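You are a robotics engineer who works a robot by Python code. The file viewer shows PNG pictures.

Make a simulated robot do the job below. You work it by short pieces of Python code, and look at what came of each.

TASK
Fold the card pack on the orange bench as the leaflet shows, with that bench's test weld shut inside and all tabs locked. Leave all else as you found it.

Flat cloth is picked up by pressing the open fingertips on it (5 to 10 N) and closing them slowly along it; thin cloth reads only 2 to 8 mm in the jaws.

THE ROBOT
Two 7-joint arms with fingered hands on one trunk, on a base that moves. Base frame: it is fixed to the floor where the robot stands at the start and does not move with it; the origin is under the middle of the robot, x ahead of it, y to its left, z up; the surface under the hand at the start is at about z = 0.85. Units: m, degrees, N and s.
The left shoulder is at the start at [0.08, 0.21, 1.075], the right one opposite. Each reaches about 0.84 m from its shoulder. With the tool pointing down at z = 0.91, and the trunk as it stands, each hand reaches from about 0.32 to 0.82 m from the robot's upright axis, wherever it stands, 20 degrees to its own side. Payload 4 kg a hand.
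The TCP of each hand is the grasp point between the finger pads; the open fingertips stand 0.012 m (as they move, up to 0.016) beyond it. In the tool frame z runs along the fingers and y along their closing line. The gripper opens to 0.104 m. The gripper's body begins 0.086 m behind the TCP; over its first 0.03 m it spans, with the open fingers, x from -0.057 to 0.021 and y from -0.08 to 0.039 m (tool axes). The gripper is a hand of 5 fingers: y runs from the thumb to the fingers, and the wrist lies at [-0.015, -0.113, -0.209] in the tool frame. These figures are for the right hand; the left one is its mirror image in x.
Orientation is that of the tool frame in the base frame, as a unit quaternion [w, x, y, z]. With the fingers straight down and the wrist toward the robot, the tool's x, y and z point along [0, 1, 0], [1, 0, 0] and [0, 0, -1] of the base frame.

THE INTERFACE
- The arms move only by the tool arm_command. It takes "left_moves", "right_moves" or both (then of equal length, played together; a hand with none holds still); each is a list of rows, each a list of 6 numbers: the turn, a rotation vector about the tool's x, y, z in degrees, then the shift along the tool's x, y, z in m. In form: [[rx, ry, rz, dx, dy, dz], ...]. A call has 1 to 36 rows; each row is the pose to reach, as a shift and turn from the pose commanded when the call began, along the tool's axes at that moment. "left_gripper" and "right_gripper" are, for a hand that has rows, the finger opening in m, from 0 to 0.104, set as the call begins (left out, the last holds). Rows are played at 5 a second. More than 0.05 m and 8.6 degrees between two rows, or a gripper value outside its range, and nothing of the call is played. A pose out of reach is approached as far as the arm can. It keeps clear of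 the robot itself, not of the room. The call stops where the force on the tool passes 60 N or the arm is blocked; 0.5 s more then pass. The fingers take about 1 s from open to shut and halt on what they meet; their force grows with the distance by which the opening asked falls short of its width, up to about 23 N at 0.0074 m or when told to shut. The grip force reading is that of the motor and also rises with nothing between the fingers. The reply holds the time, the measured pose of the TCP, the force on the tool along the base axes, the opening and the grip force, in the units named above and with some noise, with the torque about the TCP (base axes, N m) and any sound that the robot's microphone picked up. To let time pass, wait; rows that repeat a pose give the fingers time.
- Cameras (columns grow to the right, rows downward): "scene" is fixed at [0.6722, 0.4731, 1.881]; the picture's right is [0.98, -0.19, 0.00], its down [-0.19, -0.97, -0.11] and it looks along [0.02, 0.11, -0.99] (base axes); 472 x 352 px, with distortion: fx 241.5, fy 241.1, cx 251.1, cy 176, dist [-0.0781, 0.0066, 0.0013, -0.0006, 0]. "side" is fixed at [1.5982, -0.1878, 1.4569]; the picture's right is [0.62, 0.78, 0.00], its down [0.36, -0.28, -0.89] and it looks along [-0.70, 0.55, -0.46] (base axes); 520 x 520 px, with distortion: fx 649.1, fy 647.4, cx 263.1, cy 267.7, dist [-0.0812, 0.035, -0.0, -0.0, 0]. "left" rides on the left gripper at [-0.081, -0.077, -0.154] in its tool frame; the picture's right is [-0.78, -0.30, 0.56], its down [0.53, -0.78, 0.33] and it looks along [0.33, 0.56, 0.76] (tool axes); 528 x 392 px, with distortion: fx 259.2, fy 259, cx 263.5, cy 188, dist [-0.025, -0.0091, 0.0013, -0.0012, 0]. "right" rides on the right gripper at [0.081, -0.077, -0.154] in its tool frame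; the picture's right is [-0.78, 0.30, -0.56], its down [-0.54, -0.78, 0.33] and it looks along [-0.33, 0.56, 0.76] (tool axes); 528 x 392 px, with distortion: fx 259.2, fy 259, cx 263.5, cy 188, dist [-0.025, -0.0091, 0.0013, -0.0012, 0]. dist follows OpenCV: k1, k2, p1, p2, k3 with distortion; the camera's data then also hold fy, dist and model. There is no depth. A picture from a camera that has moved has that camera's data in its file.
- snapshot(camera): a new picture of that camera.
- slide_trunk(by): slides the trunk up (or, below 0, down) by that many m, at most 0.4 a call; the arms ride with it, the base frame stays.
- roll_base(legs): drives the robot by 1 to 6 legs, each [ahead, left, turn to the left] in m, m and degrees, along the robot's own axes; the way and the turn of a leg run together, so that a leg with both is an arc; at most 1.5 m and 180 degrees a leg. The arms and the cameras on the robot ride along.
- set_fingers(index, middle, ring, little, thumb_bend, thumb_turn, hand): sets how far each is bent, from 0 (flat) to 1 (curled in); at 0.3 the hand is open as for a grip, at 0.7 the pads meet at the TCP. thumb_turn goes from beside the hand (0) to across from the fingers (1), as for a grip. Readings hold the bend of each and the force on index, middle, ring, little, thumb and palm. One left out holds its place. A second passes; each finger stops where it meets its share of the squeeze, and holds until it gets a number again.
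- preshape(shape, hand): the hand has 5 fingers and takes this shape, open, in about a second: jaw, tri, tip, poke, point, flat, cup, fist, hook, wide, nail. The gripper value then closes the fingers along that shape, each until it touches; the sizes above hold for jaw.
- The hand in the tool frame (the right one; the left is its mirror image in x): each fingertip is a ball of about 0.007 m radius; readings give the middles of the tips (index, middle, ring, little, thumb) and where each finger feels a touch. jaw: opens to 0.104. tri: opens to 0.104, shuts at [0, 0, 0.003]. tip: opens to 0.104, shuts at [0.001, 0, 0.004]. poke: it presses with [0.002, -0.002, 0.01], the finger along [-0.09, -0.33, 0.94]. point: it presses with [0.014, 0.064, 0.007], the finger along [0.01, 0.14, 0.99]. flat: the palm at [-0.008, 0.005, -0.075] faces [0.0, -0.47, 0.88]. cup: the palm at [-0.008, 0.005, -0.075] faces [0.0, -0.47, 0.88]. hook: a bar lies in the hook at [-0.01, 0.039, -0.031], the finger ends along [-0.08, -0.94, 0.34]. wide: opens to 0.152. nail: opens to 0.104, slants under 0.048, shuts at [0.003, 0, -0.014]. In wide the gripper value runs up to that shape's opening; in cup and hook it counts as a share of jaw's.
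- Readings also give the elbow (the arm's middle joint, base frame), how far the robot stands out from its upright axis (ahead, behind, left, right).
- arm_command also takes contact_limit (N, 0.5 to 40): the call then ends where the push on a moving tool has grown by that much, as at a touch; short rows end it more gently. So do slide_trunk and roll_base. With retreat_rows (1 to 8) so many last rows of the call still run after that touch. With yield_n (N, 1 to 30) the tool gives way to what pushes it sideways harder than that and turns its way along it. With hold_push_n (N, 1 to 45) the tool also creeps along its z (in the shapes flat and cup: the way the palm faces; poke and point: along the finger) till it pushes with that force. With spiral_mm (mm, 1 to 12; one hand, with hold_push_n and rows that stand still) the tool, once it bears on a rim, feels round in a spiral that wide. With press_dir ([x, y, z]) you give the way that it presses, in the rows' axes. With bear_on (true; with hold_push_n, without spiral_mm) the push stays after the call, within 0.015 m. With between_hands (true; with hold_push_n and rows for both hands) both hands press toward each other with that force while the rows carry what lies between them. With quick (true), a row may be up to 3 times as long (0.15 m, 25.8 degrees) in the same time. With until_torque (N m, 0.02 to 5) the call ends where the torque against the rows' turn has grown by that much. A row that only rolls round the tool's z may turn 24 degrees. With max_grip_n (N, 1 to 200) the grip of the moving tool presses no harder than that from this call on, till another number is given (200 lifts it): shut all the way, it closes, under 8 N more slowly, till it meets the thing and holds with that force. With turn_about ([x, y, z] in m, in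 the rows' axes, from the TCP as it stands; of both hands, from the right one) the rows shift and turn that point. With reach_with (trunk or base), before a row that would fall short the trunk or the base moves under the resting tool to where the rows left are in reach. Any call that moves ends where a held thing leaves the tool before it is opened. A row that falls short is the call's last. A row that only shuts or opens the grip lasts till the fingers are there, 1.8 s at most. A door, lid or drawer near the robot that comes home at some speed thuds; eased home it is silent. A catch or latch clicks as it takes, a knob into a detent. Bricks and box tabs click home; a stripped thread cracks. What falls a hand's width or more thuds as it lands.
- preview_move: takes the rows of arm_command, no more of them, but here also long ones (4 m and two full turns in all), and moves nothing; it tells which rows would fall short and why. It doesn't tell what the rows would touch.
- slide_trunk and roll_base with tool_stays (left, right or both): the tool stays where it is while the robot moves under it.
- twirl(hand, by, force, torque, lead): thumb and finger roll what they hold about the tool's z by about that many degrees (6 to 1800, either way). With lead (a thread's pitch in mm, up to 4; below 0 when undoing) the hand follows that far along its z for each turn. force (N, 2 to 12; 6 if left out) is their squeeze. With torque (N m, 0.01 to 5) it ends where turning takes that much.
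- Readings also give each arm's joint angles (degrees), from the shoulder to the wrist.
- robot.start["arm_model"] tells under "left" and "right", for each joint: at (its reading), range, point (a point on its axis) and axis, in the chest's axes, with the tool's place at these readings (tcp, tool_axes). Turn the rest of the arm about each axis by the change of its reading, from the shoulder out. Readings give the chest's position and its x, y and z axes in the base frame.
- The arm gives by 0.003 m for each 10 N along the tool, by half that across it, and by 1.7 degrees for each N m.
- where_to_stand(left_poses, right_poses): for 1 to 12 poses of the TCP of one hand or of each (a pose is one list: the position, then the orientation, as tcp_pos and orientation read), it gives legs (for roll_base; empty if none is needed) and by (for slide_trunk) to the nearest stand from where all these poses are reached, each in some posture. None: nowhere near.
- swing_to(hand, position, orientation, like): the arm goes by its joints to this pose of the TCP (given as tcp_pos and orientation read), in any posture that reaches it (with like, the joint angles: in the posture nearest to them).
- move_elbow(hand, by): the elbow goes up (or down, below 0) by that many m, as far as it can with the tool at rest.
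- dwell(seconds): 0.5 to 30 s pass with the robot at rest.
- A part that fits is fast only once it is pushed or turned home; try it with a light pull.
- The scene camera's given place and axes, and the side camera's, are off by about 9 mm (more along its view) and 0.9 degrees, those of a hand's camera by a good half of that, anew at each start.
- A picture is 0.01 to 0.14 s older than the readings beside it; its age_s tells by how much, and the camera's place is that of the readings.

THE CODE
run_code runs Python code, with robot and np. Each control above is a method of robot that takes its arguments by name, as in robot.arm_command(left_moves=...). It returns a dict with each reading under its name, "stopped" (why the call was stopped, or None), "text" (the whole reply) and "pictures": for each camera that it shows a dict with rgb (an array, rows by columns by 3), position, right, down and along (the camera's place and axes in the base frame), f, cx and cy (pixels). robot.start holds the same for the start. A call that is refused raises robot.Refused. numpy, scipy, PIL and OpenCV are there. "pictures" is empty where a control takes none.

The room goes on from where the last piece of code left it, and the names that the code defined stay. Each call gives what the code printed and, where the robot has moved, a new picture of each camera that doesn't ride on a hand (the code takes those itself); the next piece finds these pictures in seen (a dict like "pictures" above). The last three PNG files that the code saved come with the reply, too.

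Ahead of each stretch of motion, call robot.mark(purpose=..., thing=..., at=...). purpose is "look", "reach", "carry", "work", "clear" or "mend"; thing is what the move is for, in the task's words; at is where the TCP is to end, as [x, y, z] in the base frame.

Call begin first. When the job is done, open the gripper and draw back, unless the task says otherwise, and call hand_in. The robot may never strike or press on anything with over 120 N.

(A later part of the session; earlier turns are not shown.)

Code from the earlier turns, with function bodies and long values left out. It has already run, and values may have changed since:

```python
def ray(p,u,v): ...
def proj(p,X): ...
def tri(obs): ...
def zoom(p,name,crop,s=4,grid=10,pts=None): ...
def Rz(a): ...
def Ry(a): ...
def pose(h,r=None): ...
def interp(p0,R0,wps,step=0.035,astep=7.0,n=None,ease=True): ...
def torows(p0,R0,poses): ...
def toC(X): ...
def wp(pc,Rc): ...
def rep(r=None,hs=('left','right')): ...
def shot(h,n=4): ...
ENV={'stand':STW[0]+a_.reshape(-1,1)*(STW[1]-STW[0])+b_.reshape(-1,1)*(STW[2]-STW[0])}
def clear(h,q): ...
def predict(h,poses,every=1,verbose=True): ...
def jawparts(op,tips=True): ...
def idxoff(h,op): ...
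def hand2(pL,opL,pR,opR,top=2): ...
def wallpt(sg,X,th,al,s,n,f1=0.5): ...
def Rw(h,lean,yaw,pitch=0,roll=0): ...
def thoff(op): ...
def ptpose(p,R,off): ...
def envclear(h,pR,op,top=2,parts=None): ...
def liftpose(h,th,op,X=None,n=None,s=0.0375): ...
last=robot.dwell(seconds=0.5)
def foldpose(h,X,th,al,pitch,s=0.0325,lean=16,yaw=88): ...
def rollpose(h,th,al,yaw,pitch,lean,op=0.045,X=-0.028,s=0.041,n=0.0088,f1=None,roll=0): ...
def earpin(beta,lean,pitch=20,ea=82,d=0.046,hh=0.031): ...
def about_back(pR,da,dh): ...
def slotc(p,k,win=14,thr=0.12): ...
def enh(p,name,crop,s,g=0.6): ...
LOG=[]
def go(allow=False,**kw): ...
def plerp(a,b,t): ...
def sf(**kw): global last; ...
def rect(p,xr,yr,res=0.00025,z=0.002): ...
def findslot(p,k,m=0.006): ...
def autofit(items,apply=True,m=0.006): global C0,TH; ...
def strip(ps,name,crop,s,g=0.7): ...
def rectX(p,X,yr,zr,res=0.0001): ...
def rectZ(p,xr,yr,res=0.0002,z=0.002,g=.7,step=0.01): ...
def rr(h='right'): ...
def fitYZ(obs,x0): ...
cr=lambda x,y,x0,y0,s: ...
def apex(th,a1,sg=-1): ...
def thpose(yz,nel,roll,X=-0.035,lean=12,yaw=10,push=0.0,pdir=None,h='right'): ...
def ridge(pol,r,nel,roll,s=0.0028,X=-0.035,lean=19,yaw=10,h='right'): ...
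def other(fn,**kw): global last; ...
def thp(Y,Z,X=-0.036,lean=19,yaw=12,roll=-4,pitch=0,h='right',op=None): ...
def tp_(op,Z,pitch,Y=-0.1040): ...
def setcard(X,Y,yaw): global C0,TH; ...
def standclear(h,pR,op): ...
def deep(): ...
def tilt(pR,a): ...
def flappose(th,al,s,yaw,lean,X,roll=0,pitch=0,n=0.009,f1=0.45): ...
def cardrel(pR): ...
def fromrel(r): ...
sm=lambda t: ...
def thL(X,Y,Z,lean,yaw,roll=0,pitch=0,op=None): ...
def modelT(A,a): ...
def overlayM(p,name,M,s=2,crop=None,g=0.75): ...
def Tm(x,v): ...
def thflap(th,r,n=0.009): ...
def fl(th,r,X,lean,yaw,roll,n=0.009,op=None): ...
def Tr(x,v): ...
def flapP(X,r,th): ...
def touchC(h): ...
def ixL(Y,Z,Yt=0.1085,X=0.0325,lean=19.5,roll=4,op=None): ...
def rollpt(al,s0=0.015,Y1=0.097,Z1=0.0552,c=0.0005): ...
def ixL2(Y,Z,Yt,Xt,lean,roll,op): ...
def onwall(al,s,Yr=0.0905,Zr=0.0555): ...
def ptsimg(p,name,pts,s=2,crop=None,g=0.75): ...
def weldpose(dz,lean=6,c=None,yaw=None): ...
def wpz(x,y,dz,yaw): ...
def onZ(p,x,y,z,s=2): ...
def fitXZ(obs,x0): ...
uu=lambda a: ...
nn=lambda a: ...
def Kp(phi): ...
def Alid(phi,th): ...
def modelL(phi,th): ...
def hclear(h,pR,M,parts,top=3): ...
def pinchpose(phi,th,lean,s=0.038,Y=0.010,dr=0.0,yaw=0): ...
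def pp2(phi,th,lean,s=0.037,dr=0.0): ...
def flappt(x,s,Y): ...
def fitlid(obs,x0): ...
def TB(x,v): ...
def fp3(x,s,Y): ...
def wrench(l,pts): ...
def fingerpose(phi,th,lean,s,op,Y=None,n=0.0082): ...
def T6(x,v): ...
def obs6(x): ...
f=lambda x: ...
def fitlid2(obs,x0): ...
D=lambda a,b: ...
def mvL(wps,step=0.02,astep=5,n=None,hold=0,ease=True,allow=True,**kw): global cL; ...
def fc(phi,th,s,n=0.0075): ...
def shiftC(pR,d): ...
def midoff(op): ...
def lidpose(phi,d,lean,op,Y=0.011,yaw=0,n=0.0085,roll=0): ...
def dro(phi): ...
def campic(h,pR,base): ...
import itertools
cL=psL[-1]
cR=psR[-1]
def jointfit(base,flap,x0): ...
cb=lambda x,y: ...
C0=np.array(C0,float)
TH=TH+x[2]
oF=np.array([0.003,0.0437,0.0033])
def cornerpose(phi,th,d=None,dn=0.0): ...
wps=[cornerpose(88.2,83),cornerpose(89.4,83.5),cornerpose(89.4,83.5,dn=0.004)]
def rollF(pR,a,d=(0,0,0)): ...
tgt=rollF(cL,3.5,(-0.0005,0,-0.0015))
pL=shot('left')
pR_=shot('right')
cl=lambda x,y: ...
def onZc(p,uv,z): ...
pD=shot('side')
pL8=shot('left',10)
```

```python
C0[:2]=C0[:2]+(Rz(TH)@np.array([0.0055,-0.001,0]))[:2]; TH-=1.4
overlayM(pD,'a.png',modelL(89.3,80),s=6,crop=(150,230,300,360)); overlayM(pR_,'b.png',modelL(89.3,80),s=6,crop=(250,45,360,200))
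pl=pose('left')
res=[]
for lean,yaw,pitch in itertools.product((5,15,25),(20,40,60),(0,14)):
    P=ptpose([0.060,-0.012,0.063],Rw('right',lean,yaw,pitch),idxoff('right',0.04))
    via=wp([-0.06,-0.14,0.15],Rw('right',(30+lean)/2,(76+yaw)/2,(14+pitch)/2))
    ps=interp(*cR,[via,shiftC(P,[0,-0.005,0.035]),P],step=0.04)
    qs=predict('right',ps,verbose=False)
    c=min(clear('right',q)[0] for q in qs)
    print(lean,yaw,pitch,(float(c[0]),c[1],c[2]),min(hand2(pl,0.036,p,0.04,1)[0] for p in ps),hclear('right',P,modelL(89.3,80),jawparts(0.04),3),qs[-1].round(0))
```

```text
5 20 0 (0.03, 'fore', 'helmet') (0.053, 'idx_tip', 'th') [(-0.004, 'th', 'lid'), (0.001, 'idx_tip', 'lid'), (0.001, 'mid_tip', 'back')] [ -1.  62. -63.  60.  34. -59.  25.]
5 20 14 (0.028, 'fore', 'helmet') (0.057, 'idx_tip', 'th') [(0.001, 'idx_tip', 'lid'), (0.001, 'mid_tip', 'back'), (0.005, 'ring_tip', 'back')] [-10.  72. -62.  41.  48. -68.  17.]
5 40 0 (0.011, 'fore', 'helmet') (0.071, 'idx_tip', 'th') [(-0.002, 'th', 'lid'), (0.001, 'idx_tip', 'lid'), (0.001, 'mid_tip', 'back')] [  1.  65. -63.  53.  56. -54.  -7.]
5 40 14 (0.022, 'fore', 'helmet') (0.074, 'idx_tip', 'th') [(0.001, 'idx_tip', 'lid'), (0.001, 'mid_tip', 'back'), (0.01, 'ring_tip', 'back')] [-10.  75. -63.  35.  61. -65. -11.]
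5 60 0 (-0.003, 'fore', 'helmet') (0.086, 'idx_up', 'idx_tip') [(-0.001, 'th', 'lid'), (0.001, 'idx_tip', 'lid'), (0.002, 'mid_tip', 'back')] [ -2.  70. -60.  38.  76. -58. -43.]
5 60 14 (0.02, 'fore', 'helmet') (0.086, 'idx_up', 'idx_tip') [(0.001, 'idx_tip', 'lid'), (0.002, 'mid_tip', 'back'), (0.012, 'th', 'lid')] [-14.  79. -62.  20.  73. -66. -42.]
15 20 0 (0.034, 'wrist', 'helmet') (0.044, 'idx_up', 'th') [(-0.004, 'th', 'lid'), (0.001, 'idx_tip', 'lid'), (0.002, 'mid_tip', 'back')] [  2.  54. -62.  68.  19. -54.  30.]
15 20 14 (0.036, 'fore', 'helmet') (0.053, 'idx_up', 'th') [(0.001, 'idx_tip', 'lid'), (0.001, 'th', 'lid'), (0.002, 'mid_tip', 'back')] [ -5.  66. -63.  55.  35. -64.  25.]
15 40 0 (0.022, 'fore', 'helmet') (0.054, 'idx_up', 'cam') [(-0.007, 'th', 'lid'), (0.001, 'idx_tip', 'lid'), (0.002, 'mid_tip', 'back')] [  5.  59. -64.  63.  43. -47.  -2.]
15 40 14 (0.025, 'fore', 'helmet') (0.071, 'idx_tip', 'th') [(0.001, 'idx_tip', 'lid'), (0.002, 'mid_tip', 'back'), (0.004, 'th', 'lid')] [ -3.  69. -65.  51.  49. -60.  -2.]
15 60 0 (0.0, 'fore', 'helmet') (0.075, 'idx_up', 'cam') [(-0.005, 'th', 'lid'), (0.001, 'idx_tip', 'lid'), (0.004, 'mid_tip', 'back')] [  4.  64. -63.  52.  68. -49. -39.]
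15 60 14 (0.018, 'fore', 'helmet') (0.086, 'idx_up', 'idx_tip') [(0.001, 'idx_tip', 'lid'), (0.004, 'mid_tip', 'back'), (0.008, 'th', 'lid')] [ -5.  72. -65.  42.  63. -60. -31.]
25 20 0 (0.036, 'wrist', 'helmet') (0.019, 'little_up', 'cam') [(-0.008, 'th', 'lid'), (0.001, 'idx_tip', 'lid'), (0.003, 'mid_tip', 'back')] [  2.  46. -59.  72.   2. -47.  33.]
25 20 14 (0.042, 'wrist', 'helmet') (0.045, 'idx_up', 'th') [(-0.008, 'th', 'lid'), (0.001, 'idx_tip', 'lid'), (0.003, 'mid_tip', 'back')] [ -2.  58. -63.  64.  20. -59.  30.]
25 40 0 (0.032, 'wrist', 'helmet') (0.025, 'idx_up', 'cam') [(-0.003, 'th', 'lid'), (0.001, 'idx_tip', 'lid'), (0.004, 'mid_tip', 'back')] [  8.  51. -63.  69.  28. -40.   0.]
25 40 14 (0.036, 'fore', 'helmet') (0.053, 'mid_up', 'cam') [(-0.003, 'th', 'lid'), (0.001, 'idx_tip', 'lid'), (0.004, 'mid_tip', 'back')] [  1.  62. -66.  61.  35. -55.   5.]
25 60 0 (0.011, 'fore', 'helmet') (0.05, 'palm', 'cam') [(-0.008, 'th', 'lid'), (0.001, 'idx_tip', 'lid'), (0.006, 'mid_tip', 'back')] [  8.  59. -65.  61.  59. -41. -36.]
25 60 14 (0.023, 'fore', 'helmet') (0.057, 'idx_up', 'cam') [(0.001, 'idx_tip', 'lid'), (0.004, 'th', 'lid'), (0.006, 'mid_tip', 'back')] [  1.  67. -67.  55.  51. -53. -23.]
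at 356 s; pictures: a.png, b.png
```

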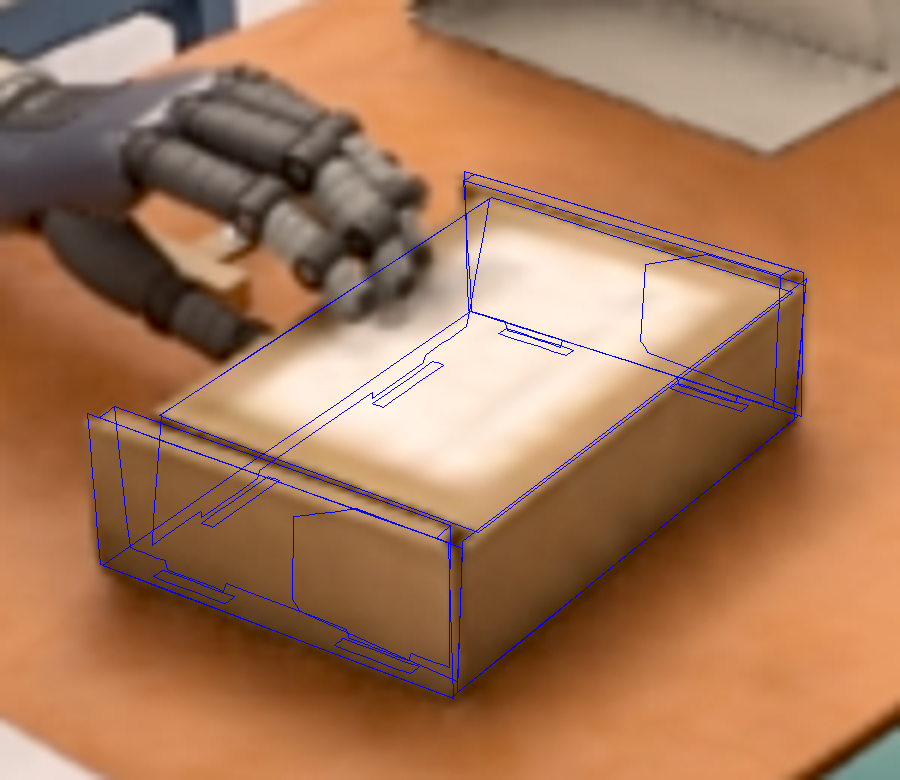

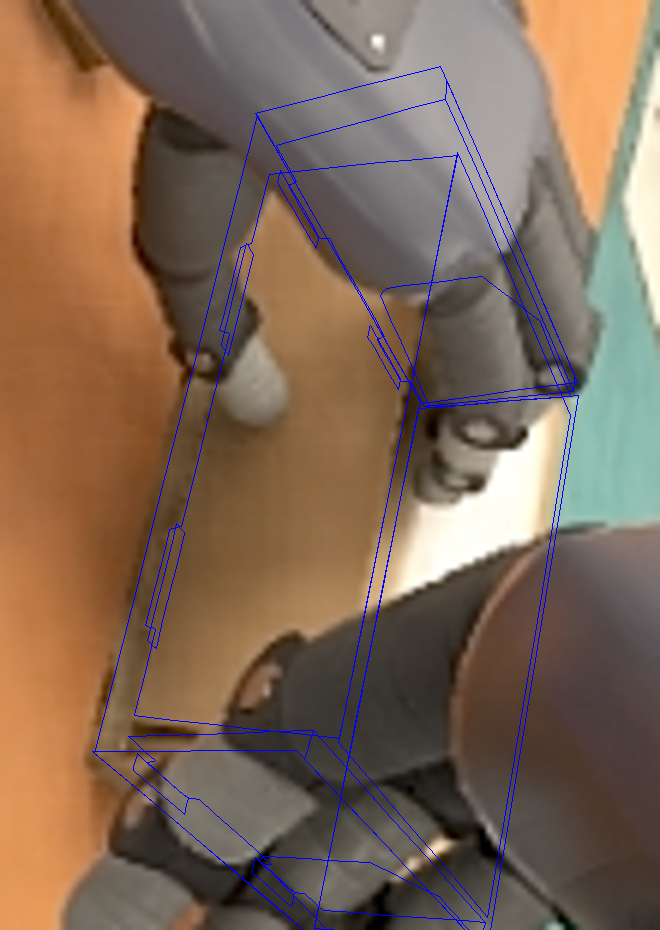

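```python
oP=np.array([0.002,-0.002,0.010])
res=[]
for lean,yaw,pitch,roll in itertools.product((12,20,28),(-10,5,20),(0,),(0,-10,10)):
    P=ptpose([0.060,-0.008,0.0555],Rw('right',lean,yaw,pitch,roll),oP)
    via=wp([-0.10,-0.13,0.165],Rw('right',(30+lean)/2-4,(76+yaw)/2-8,7,roll/2))
    ps=interp(*cR,[via,shiftC(P,[-0.012,-0.008,0.05]),P],step=0.04)
    qs=predict('right',ps,verbose=False)
    cs=[clear('right',q)[0] for q in qs]; c=min(cs); h=[hand2(pl,0.036,p,0.0,1)[0] for p in ps]
    res.append((min(float(c[0]),min(h)[0]),lean,yaw,roll,(float(c[0]),c[1],c[2],cs.index(c)),(float(cs[-1][0]),cs[-1][1],cs[-1][2]),min(h),h.index(min(h)),len(ps),qs[-1].round(0).tolist()))
for r in sorted(res,reverse=True)[:12]: print(r)
pS=shot('scene'); 
H_=ENV['helmet']; print(len(H_)); zoom(pS,'a.png',(170,170,370,352),s=5,pts=proj(pS,H_[::max(1,len(H_)//300)]))
```

```text
(0.058, 12, -10, -10, (0.058, 'elbow', 'helmet', 10), (0.09, 'elbow', 'helmet'), (0.062, 'little_up', 'wrist'), 14, 15, [-20.0, 65.0, -62.0, 45.0, 5.0, -72.0, 65.0])
(0.057, 12, -10, 0, (0.057, 'wrist', 'helmet', 3), (0.083, 'elbow', 'helmet'), (0.066, 'idx_up', 'th'), 14, 15, [-13.0, 62.0, -60.0, 53.0, 8.0, -67.0, 65.0])
(0.054, 12, 5, 0, (0.054, 'wrist', 'helmet', 3), (0.079, 'elbow', 'helmet'), (0.066, 'idx_up', 'th'), 13, 14, [-8.0, 61.0, -61.0, 56.0, 15.0, -59.0, 48.0])
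(0.053, 20, 5, 0, (0.056, 'wrist', 'helmet', 3), (0.079, 'elbow', 'white'), (0.053, 'idx_up', 'wrist'), 13, 14, [-6.0, 55.0, -61.0, 62.0, 2.0, -56.0, 54.0])
(0.053, 12, 5, -10, (0.053, 'elbow', 'helmet', 9), (0.077, 'elbow', 'helmet'), (0.065, 'idx_up', 'th'), 13, 14, [-14.0, 64.0, -64.0, 50.0, 12.0, -65.0, 49.0])
(0.051, 20, -10, 10, (0.053, 'wrist', 'helmet', 3), (0.065, 'elbow', 'white'), (0.051, 'idx_up', 'wrist'), 15, 16, [-6.0, 52.0, -56.0, 63.0, -1.0, -57.0, 68.0])
(0.051, 12, -10, 10, (0.051, 'wrist', 'helmet', 3), (0.083, 'fore', 'helmet'), (0.066, 'idx_up', 'th'), 15, 16, [-8.0, 58.0, -57.0, 58.0, 12.0, -61.0, 63.0])
(0.05, 20, 5, 10, (0.05, 'wrist', 'helmet', 3), (0.061, 'elbow', 'white'), (0.058, 'idx_up', 'th'), 13, 14, [-2.0, 51.0, -57.0, 65.0, 7.0, -47.0, 50.0])
(0.05, 20, 5, -10, (0.061, 'wrist', 'helmet', 2), (0.086, 'elbow', 'helmet'), (0.05, 'mid_up', 'wrist'), 13, 14, [-12.0, 59.0, -64.0, 56.0, -1.0, -64.0, 56.0])
(0.05, 12, 20, 0, (0.05, 'fore', 'helmet', 8), (0.064, 'fore', 'helmet'), (0.066, 'little_up', 'cam'), 12, 13, [-4.0, 61.0, -62.0, 56.0, 26.0, -52.0, 28.0])
(0.049, 12, 20, -10, (0.049, 'elbow', 'helmet', 8), (0.07, 'elbow', 'helmet'), (0.061, 'little_up', 'cam'), 12, 13, [-10.0, 65.0, -65.0, 52.0, 22.0, -59.0, 31.0])
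(0.048, 20, -10, 0, (0.059, 'wrist', 'helmet', 2), (0.083, 'elbow', 'white'), (0.048, 'idx_up', 'wrist'), 14, 15, [-12.0, 56.0, -60.0, 58.0, -5.0, -65.0, 71.0])
367
at 356 s; pictures: a.png
```

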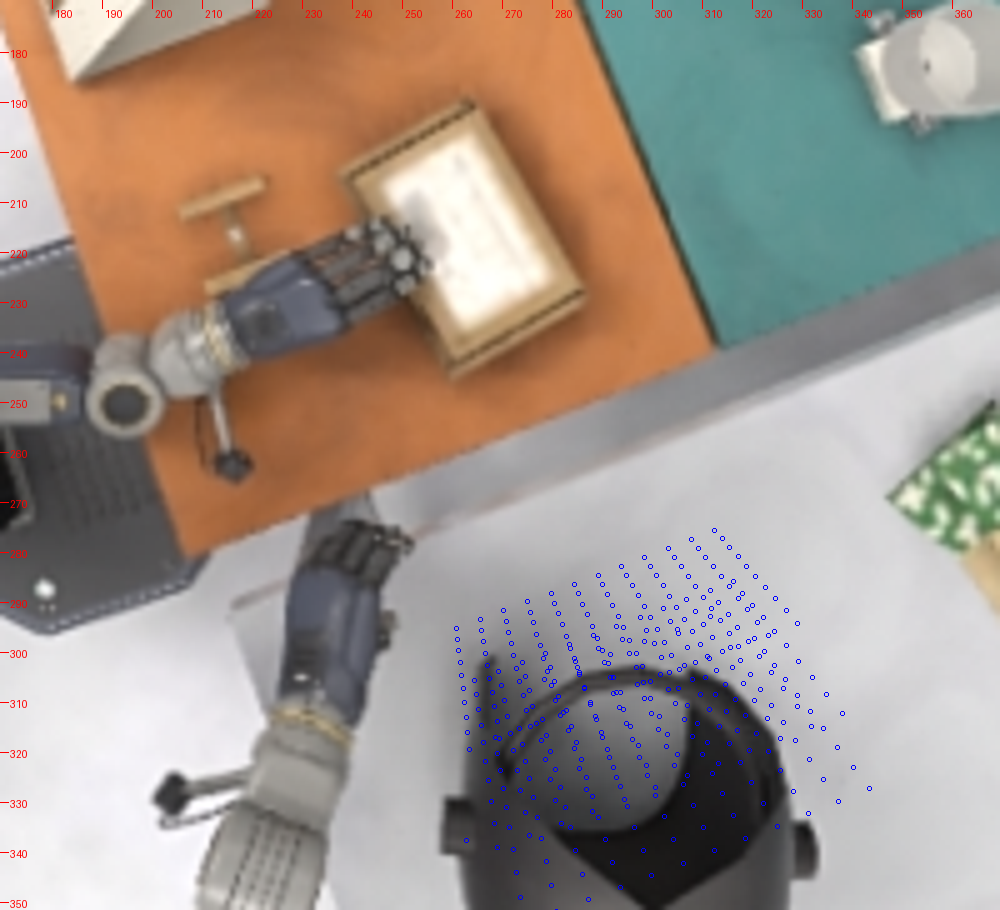

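```python
lean,yaw=16,14
PR=ptpose([0.059,-0.006,0.0555],Rw('right',lean,yaw),oP)
via=wp([-0.10,-0.13,0.165],Rw('right',19,38,7))
ps=interp(*cR,[via,shiftC(PR,[-0.015,-0.01,0.055]),shiftC(PR,[0,0,0.012])],step=0.04)
qs=predict('right',ps,verbose=False)
print([float(clear('right',q)[0][0]) for q in qs],[hand2(pl,0.036,p,0.04,1)[0][0] for p in ps],[hclear('right',p,modelL(89.3,80),jawparts(0.0),1)[0][0] for p in ps])
rows=torows(*cR,ps)
print(robot.preview_move(right_moves=rows)['text'][:400])
robot.mark(purpose='reach',thing='lid of the card pack, near its hinge',at=[float(v) for v in ps[-1][0]])
last=robot.preshape(shape='poke',hand='right'); LOG.append({k:v for k,v in last.items() if k!='pictures'})
go(right_moves=rows); cR=ps[-1]
rep()
pD=shot('side'); pR_=shot('right'); overlayM(pD,'a.png',modelL(89.3,80),s=4,crop=(100,150,320,360)); overlayM(pR_,'b.png',modelL(89.3,80),s=2)
```

```text
[0.061, 0.057, 0.053, 0.054, 0.058, 0.066, 0.076, 0.067, 0.063, 0.062, 0.062, 0.07, 0.075] [0.099, 0.11, 0.111, 0.108, 0.108, 0.108, 0.1, 0.088, 0.077, 0.065, 0.069, 0.066, 0.061] [0.136, 0.126, 0.118, 0.109, 0.104, 0.103, 0.094, 0.082, 0.074, 0.065, 0.056, 0.028, 0.01]
every row is in reach
right fingertips at the last pose, as now bent (base frame): [[0.785, 0.458, 0.882], [0.793, 0.443, 0.883], [0.801, 0.429, 0.888], [0.808, 0.417, 0.902], [0.743, 0.423, 0.868]]
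  >> ['stopped in row 1 (left hand): the held thing left the tool; the commanded pose is now the measured one']
t 358.4 stopped stopped in row 1 (left hand): the held thing left the tool; the commanded pose is now the measured one
left tcpC [-0.0638  0.0046  0.0299] rot [  4.5 -56.1  -5.5] F [ 0.6 -0.1  2.7] w 0.0416 ff [1.6, 0.7, 0.1, 0.1, 1.1, 0.1] bend [0.41, 0.42, 0.43, 0.43, 0.66, 1.0]
   tipsC [[-0.0367, -0.0061, 0.0644], [-0.0354, 0.0106, 0.0655], [-0.0384, 0.0261, 0.0682], [-0.0487, 0.0408, 0.0774], [-0.069, 0.0054, 0.0182]] elC [-0.56  0.17  0.08] q [26.2, -14.1, -45.5, 91.7, -121.9, -28.9, 106.8]
   touch [[-0.0069, 0.0404, 0.0068], [0.011, 0.0391, 0.0079], None, None, [0.0039, -0.0126, 0.0111]]
right tcpC [-0.1884 -0.2032  0.1062] rot [-28.2 -14.2  72.5] F [-0.6  0.   0.7] w 0.0 ff [0.0, 0.0, 0.0, 0.0, 0.0, 0.0] bend [0.71, 0.93, 0.95, 0.96, 1.0, 1.0]
   tipsC [[-0.1886, -0.2025, 0.1018], [-0.2028, -0.1983, 0.152], [-0.1938, -0.2039, 0.1666], [-0.1872, -0.2069, 0.1788], [-0.212, -0.1961, 0.1396]] elC [-0.5  -0.46  0.18] q [62.7, 51.5, -84.1, 122.2, 55.4, -72.2, -43.3]
  > stopped in row 1 (left hand): the held thing left the tool; the commanded pose is now the measured one
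Traceback (most recent call last):
  File "code293", line 12, in <module>
    go(right_moves=rows); cR=ps[-1]
    ~~^^^^^^^^^^^^^^^^^^
  File "code127", line 4, in go
    try: return _go(allow=allow,**kw)
                ~~~^^^^^^^^^^^^^^^^^^
  File "code62", line 16, in go
    if last['stopped'] and not allow: rep(); raise Stop(last['stopped'])
                                             ^^^^^^^^^^^^^^^^^^^^^^^^^^^
Stop: stopped in row 1 (left hand): the held thing left the tool; the commanded pose is now the measured one
at 358 s; pictures: scene, side
```

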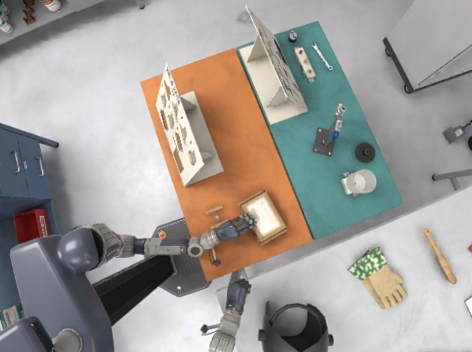

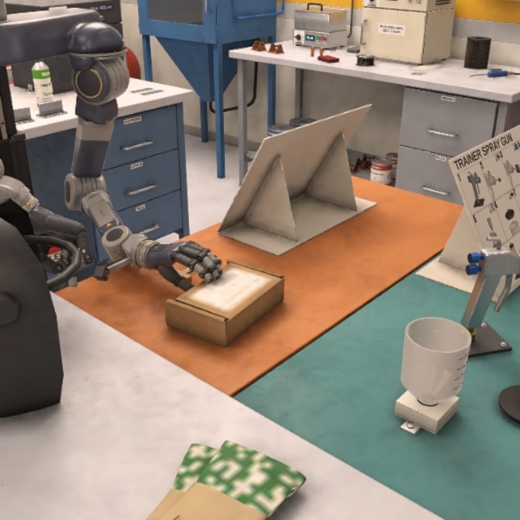

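```python
cL=pose('left'); cR=pose('right')
for l in LOG[-3:]: print(l['time'],l['left_finger forces'],toC(l['left_tcp_pos']).round(4),np.round(l['left_fingertips'][4],4),[s for s in l['text'].split('\n') if 'heard' in s])
pL=shot('left',8); pR_=shot('right')
enh(pL,'c.png',(240,115,440,295),6,0.7); enh(pR_,'b.png',(250,45,340,185),8,0.7)
```

```text
356.2 [3.0, 1.8, 0.0, 0.0, 3.7, 0.0] [-0.065   0.0053  0.0268] [-0.0029 -0.0042 -0.0002] []
357.8 [2.7, 1.7, 0.1, 0.1, 0.0, 0.0] [-0.0635  0.0051  0.0268] [-0.0007 -0.0126  0.0022] []
358.4 [1.6, 0.7, 0.1, 0.1, 1.1, 0.1] [-0.0638  0.0046  0.0299] [-0.0007 -0.0126  0.0022] []
at 358 s; pictures: c.png, b.png
```

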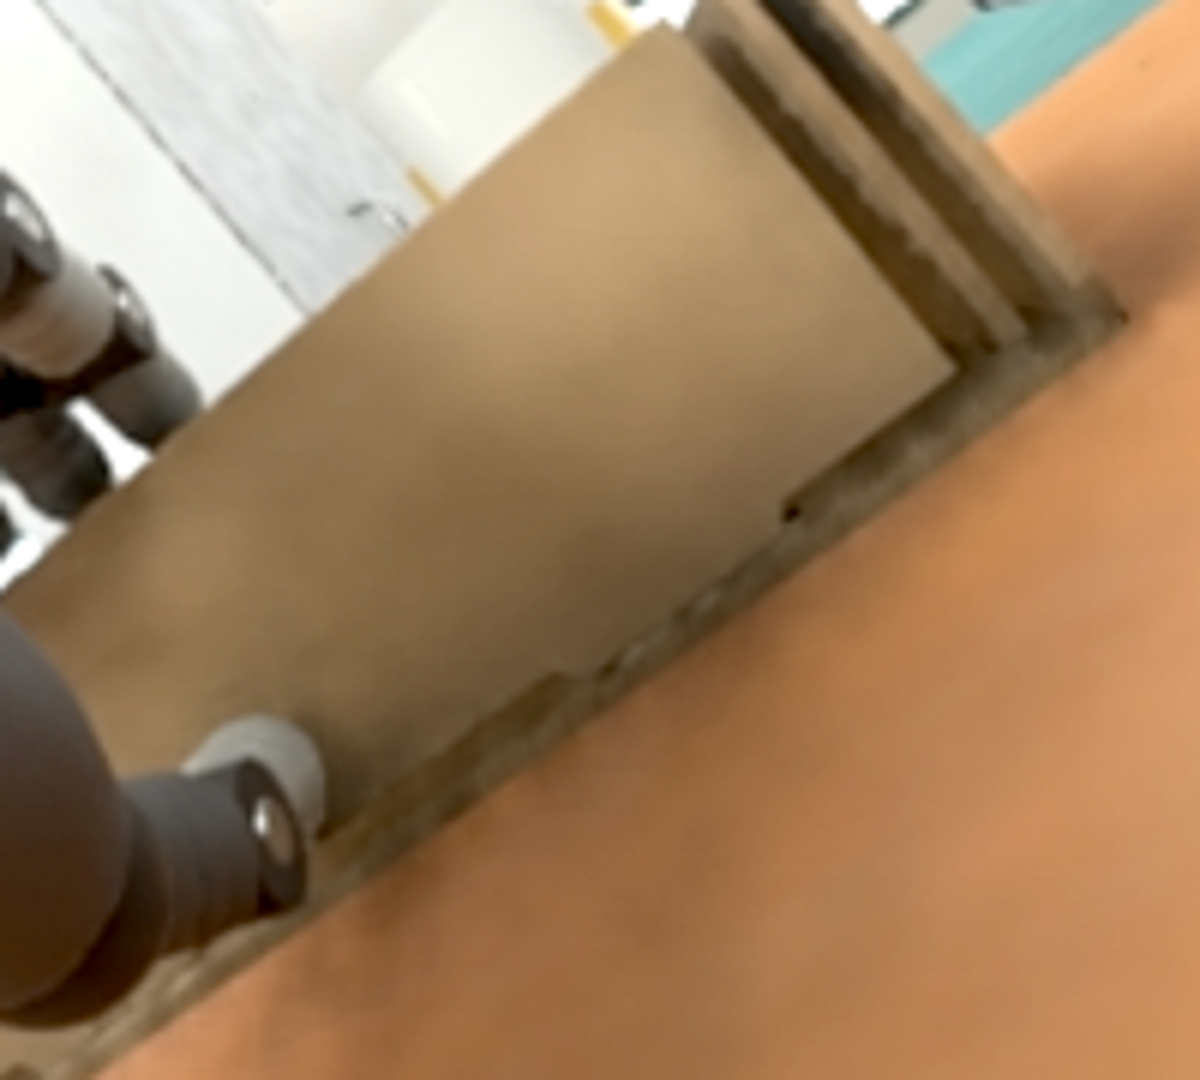

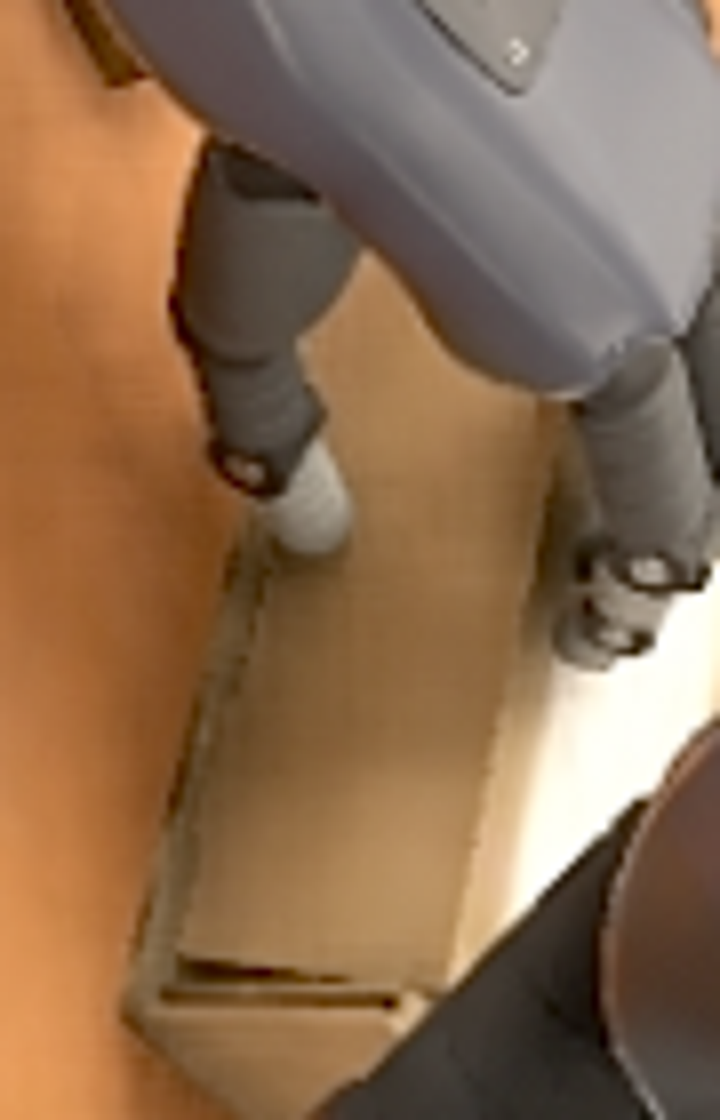

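```python
robot.mark(purpose='work',thing='front tabs of the card pack',at=[float(v) for v in cL[0]])
sf(hand='left',thumb_bend=0.77)
rep(hs=('left',)); print(np.round(last['left_fingertips'],4).tolist())
pL=shot('left',8); pR_=shot('right')
enh(pL,'c.png',(240,115,440,295),6,0.7); enh(pR_,'b.png',(250,45,340,185),8,0.7)
```

```text
t 359.4 stopped None
left tcpC [-0.0643  0.0046  0.03  ] rot [  4.4 -55.9  -5.6] F [0.  0.1 3.2] w 0.0361 ff [1.6, 0.7, 0.0, 0.0, 1.7, 0.0] bend [0.41, 0.42, 0.43, 0.43, 0.68, 1.0]
   tipsC [[-0.0372, -0.0062, 0.0645], [-0.0358, 0.0106, 0.0656], [-0.0388, 0.026, 0.0682], [-0.0491, 0.0407, 0.0775], [-0.067, 0.0029, 0.0252]] elC [-0.56  0.17  0.08] q [26.4, -14.2, -45.6, 91.8, -121.6, -28.8, 106.4]
   touch [[-0.0071, 0.0403, 0.0059], [0.0117, 0.0389, 0.0081], None, None, [0.0038, -0.0058, 0.0108]]
[[-0.0056, 0.0447, 0.003], [0.0112, 0.0444, 0.0039], [0.0267, 0.0431, 0.0003], [0.0418, 0.0433, -0.0131], [-0.0023, -0.0053, 0.0004]]
at 359 s; pictures: scene, side, c.png, b.png
```

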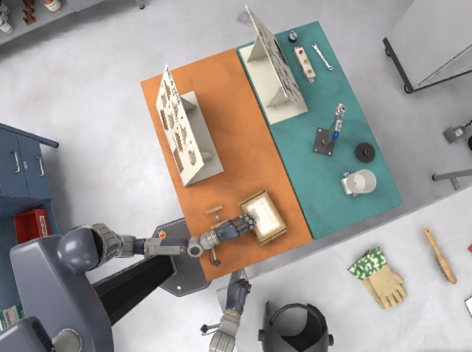

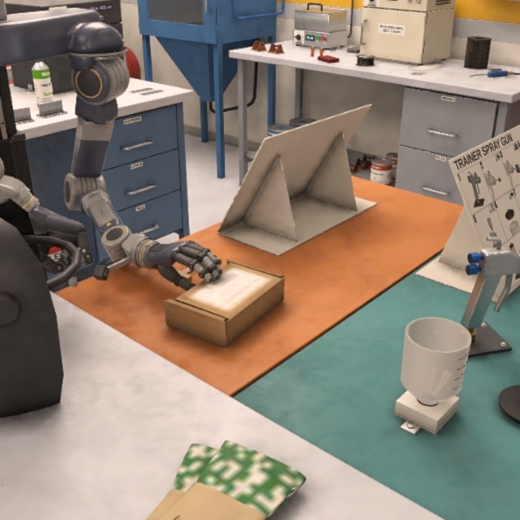

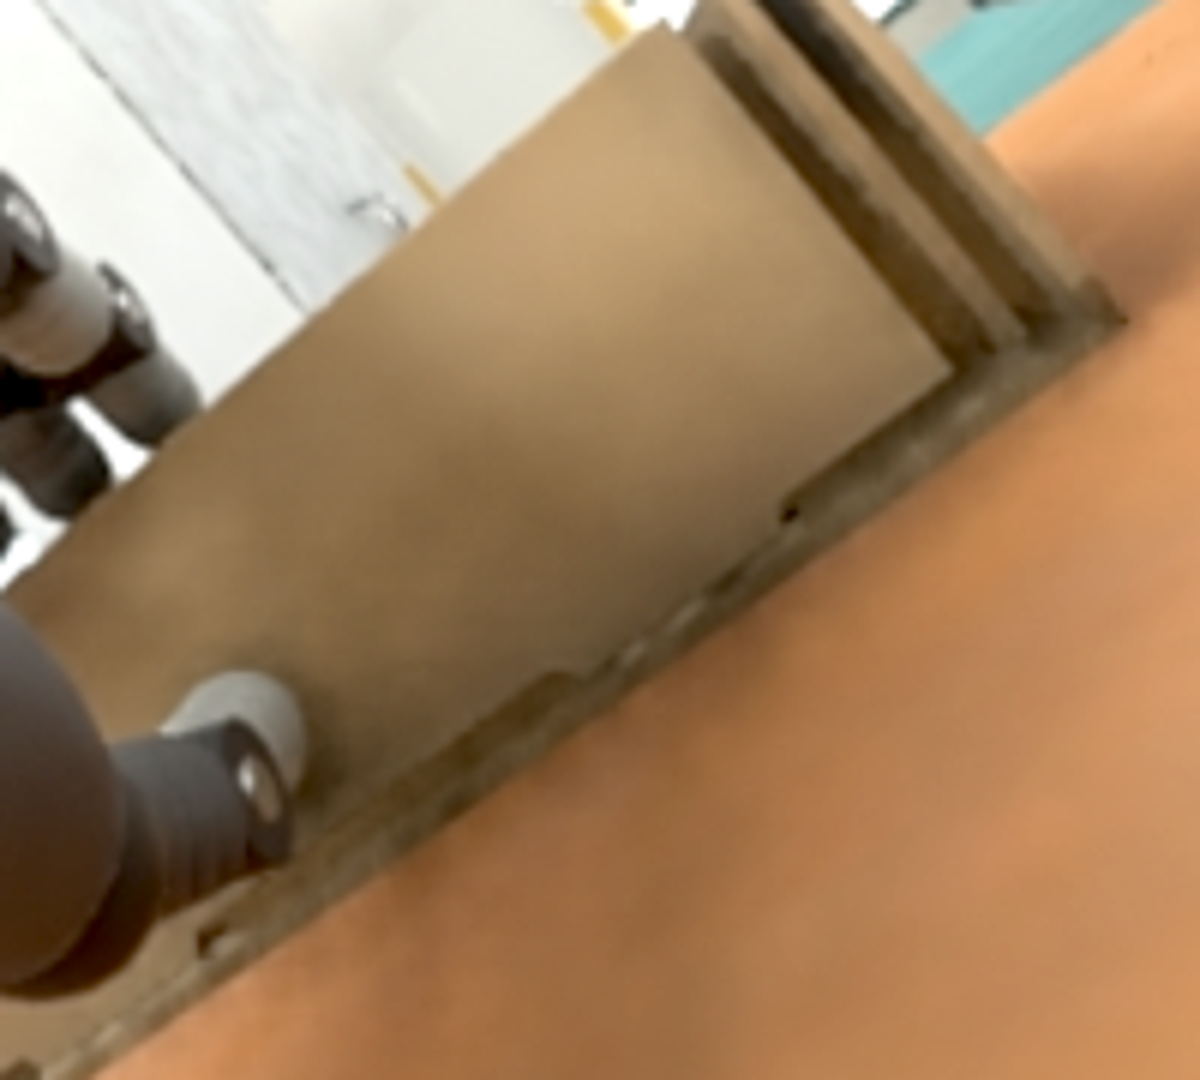

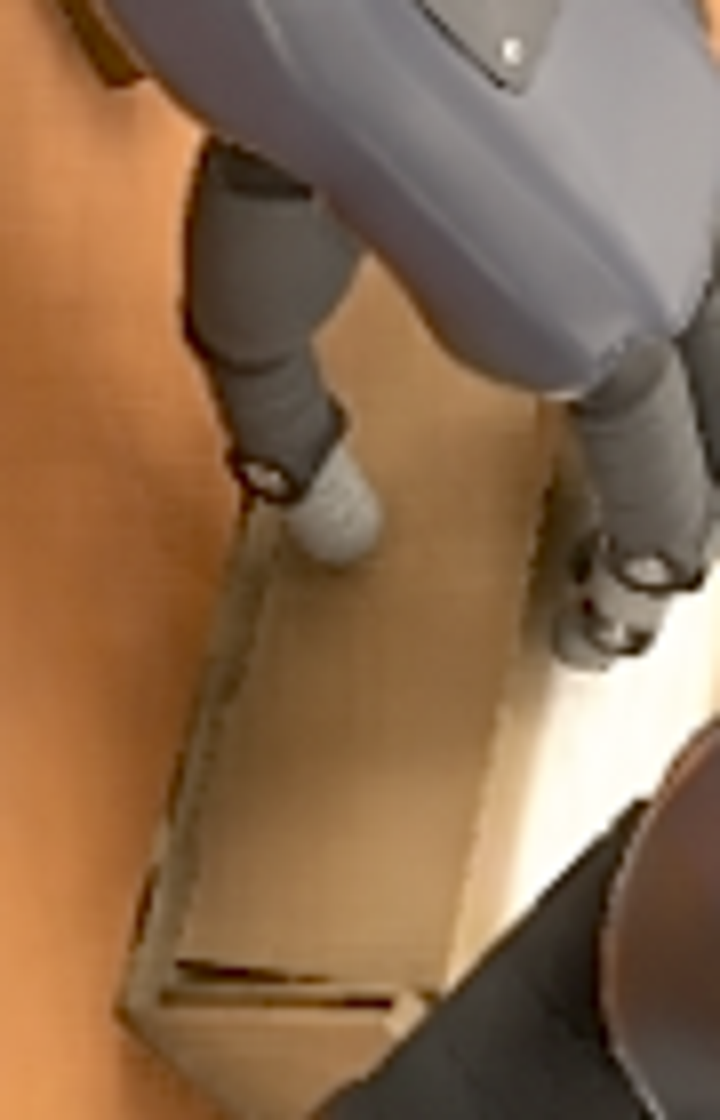

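```python
pl=pose('left')
ps=interp(*cR,[via,shiftC(PR,[-0.015,-0.01,0.055]),shiftC(PR,[0,0,0.012])],step=0.04)
qs=predict('right',ps,verbose=False)
print([float(clear('right',q)[0][0]) for q in qs])
robot.mark(purpose='reach',thing='lid of the card pack, near its hinge',at=[float(v) for v in ps[-1][0]])
go(right_moves=torows(*cR,ps),allow=True)
if last['stopped']: cL=pose('left'); cR=pose('right')
else: cR=ps[-1]
rep()
pD=shot('side'); pR_=shot('right'); overlayM(pD,'a.png',modelL(89.3,80),s=4,crop=(100,150,320,360)); overlayM(pR_,'b.png',modelL(89.3,80),s=2)
```

```text
[0.06, 0.056, 0.052, 0.053, 0.058, 0.066, 0.076, 0.066, 0.063, 0.061, 0.061, 0.07, 0.074]
t 362.4 stopped None
left tcpC [-0.0642  0.005   0.0299] rot [  4.4 -55.9  -5.6] F [-0.7 -0.4  3.3] w 0.0369 ff [1.6, 0.7, 0.1, 0.0, 1.2, 0.0] bend [0.41, 0.42, 0.43, 0.43, 0.68, 1.0]
   tipsC [[-0.0371, -0.0058, 0.0644], [-0.0357, 0.0109, 0.0655], [-0.0387, 0.0264, 0.0681], [-0.0489, 0.0411, 0.0774], [-0.0672, 0.0035, 0.0231]] elC [-0.56  0.17  0.08] q [26.2, -14.3, -45.5, 91.8, -121.9, -28.8, 106.6]
   touch [[-0.007, 0.0397, 0.0064], [0.011, 0.0395, 0.0087], None, None, [0.0033, -0.0069, 0.0102]]
right tcpC [ 0.0605 -0.006   0.0753] rot [ -1.9 -16.   14.1] F [0.  0.1 0.2] w 0.0 ff [0.1, 0.0, 0.0, 0.1, 0.0, 0.1] bend [0.71, 0.93, 0.95, 0.96, 1.0, 1.0]
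   tipsC [[0.0613, -0.0038, 0.0723], [0.0462, -0.0156, 0.1204], [0.0442, -0.032, 0.1276], [0.0432, -0.0442, 0.1347], [0.0451, -0.0016, 0.1135]] elC [-0.3  -0.27  0.2 ] q [-4.8, 58.2, -59.9, 61.7, 14.5, -54.9, 38.3]
at 362 s; pictures: scene, side, a.png, b.png
```

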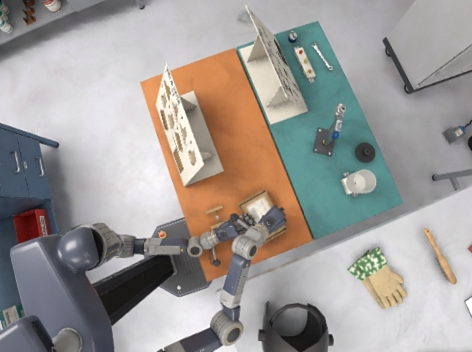

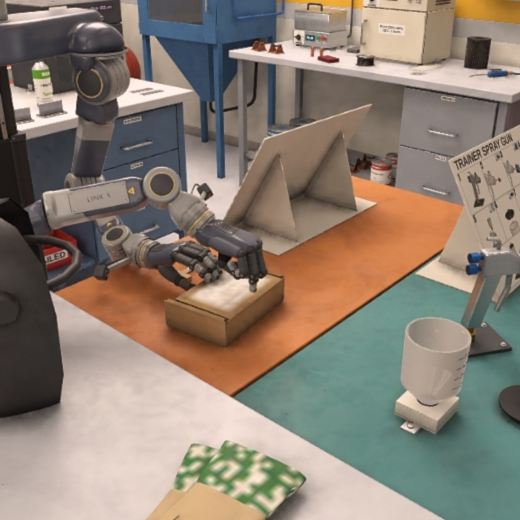

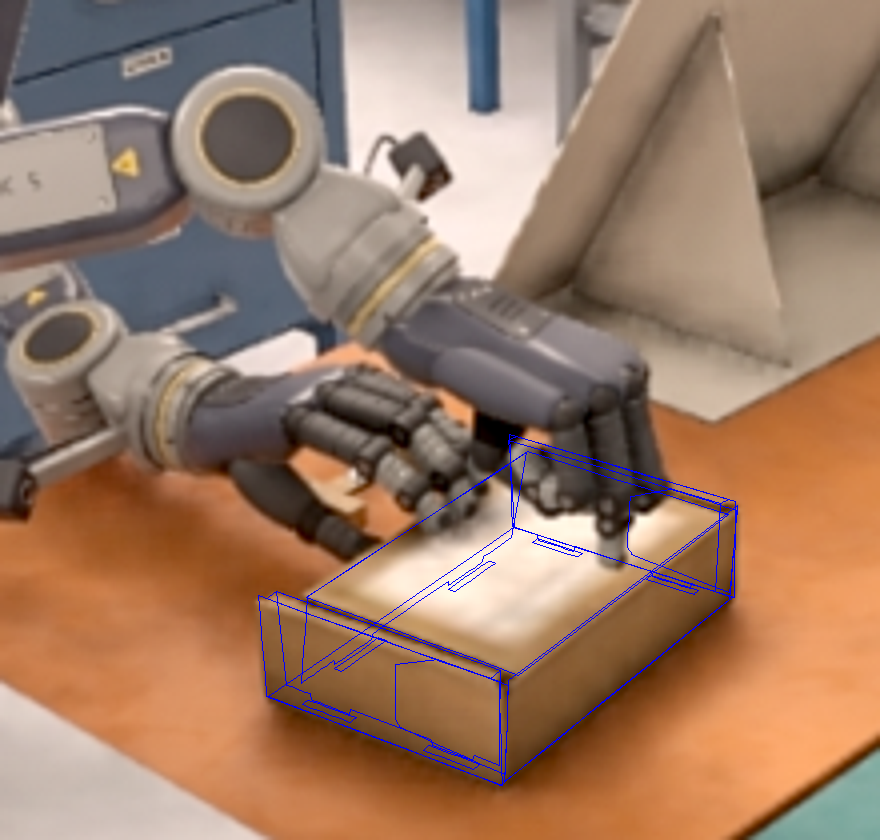

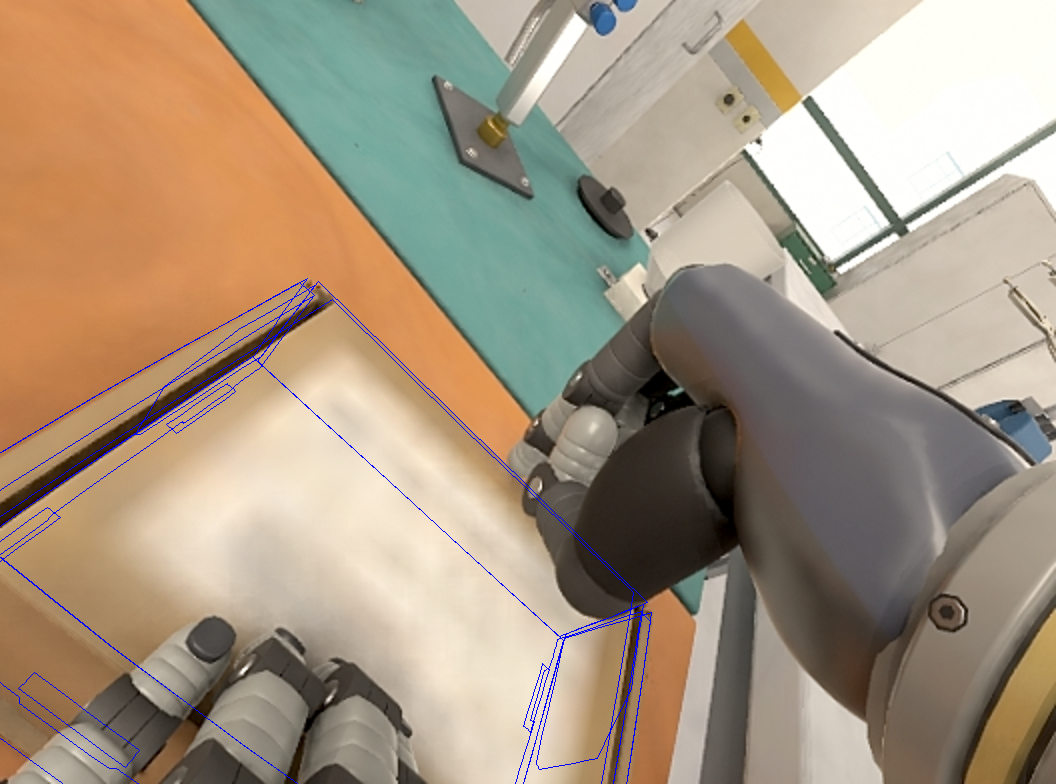

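```python
tgt=shiftC(cR,[-0.001,0,-0.0195])
ps=interp(*cR,[tgt],n=5)
robot.mark(purpose='work',thing='card pack (hold it down)',at=[float(v) for v in tgt[0]])
go(right_moves=torows(*cR,ps),allow=True,contact_limit=16)
if last['stopped']: cL=pose('left'); cR=pose('right')
else: cR=ps[-1]
rep()
pL=shot('left',8); enh(pL,'c.png',(240,115,440,295),6,0.7)
```

```text
t 363.9 stopped None
left tcpC [-0.0652  0.0063  0.0284] rot [  4.4 -55.9  -5.6] F [-0.4 -0.2  2.5] w 0.0362 ff [1.9, 0.8, 0.1, 0.1, 1.8, 0.1] bend [0.41, 0.41, 0.43, 0.43, 0.69, 1.0]
   tipsC [[-0.0381, -0.0045, 0.0629], [-0.0367, 0.0123, 0.064], [-0.0397, 0.0277, 0.0666], [-0.05, 0.0424, 0.0759], [-0.0677, 0.0045, 0.023]] elC [-0.56  0.18  0.08] q [26.3, -14.2, -45.5, 91.6, -121.8, -28.8, 106.6]
   touch [[-0.0075, 0.0411, 0.0061], [0.0109, 0.0388, 0.0066], None, None, [0.004, -0.0067, 0.01]]
right tcpC [ 0.0582 -0.0052  0.0651] rot [ -1.8 -16.7  14. ] F [-0.6 -1.1 12.2] w 0.0 ff [11.3, 0.0, 0.0, 0.0, 0.0, 0.0] bend [0.71, 0.93, 0.95, 0.96, 1.0, 1.0]
   tipsC [[0.0589, -0.0029, 0.0621], [0.0433, -0.0149, 0.11], [0.0411, -0.0313, 0.1171], [0.04, -0.0436, 0.1241], [0.0422, -0.0009, 0.1031]] elC [-0.3  -0.27  0.19] q [-4.8, 56.7, -60.0, 61.1, 12.6, -52.9, 39.3]
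   touch [[0.0048, 0.0036, 0.0111], None, None, None, None]
at 364 s; pictures: scene, side, c.png
```

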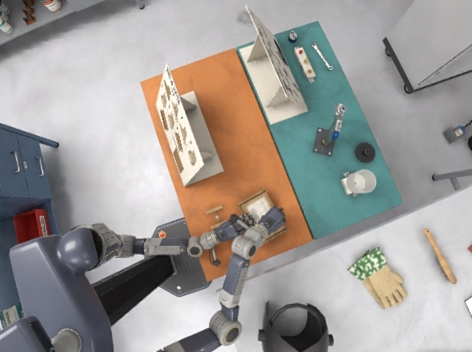

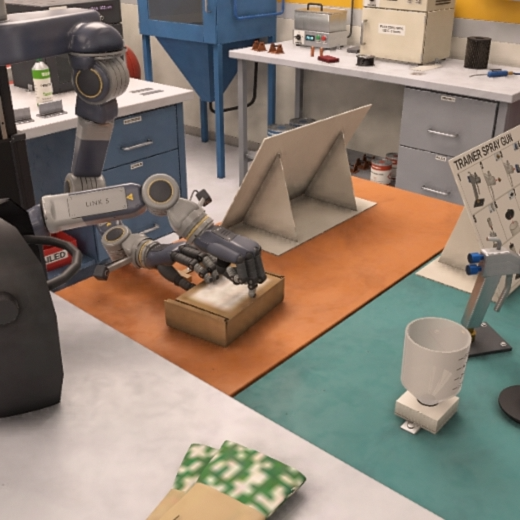

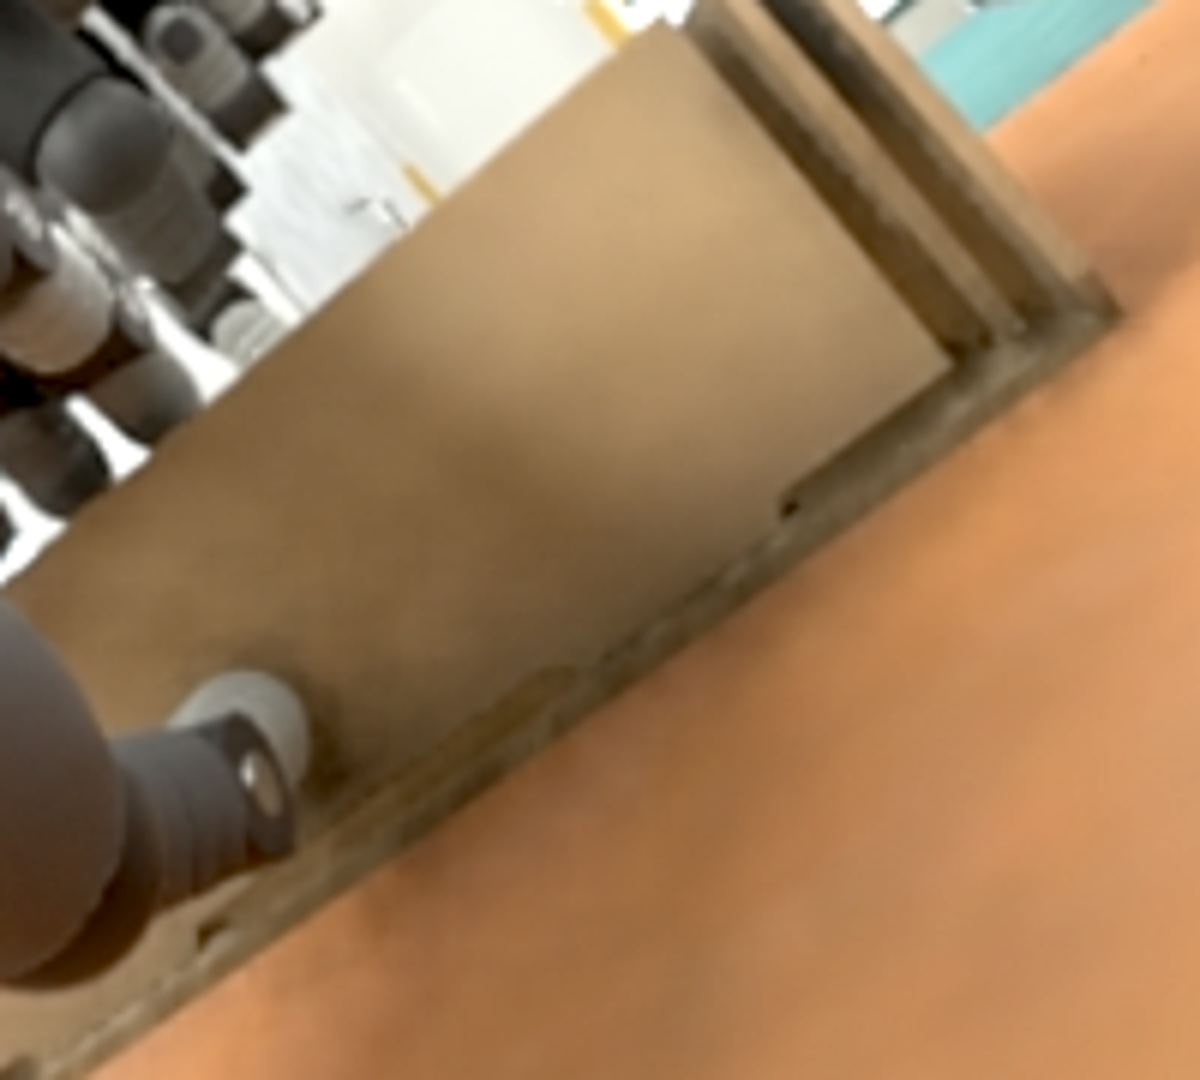

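```python
tgt=shiftC(cL,[0.0065,0,0.001])
robot.mark(purpose='work',thing='front tabs of the card pack',at=[float(v) for v in tgt[0]])
mvL([tgt],n=5,ease=False,hold=1)
if last['stopped']: cR=pose('right')
rep()
pL=shot('left',8); enh(pL,'c.png',(240,115,450,305),6,0.7)
```

```text
t 365.4 stopped None
left tcpC [-0.0605  0.0049  0.0277] rot [  4.3 -56.   -5.8] F [-6.5  0.1  4.6] w 0.0359 ff [2.4, 1.0, 0.0, 0.0, 4.3, 0.1] bend [0.42, 0.42, 0.43, 0.43, 0.69, 1.0]
   tipsC [[-0.0347, -0.0066, 0.061], [-0.0321, 0.0108, 0.0633], [-0.035, 0.0262, 0.0659], [-0.0452, 0.041, 0.0752], [-0.063, 0.0031, 0.0223]] elC [-0.56  0.18  0.08] q [26.8, -13.1, -46.3, 91.0, -120.6, -28.9, 106.1]
   touch [[-0.0059, 0.0395, 0.0059], [0.0109, 0.0398, 0.0068], None, None, [0.0041, -0.0058, 0.0101]]
right tcpC [ 0.0607 -0.0056  0.0646] rot [ -1.8 -16.7  14. ] F [ 0.8 -0.4  9.1] w 0.0 ff [9.7, 0.1, 0.1, 0.0, 0.0, 0.1] bend [0.7, 0.93, 0.95, 0.96, 1.0, 1.0]
   tipsC [[0.0614, -0.0035, 0.0617], [0.0458, -0.0153, 0.1095], [0.0436, -0.0318, 0.1166], [0.0425, -0.044, 0.1236], [0.0447, -0.0013, 0.1026]] elC [-0.3  -0.27  0.19] q [-4.8, 56.7, -60.0, 60.8, 12.6, -52.7, 39.3]
   touch [[0.0046, 0.0054, 0.01], None, None, None, None]
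at 365 s; pictures: scene, side, c.png
```

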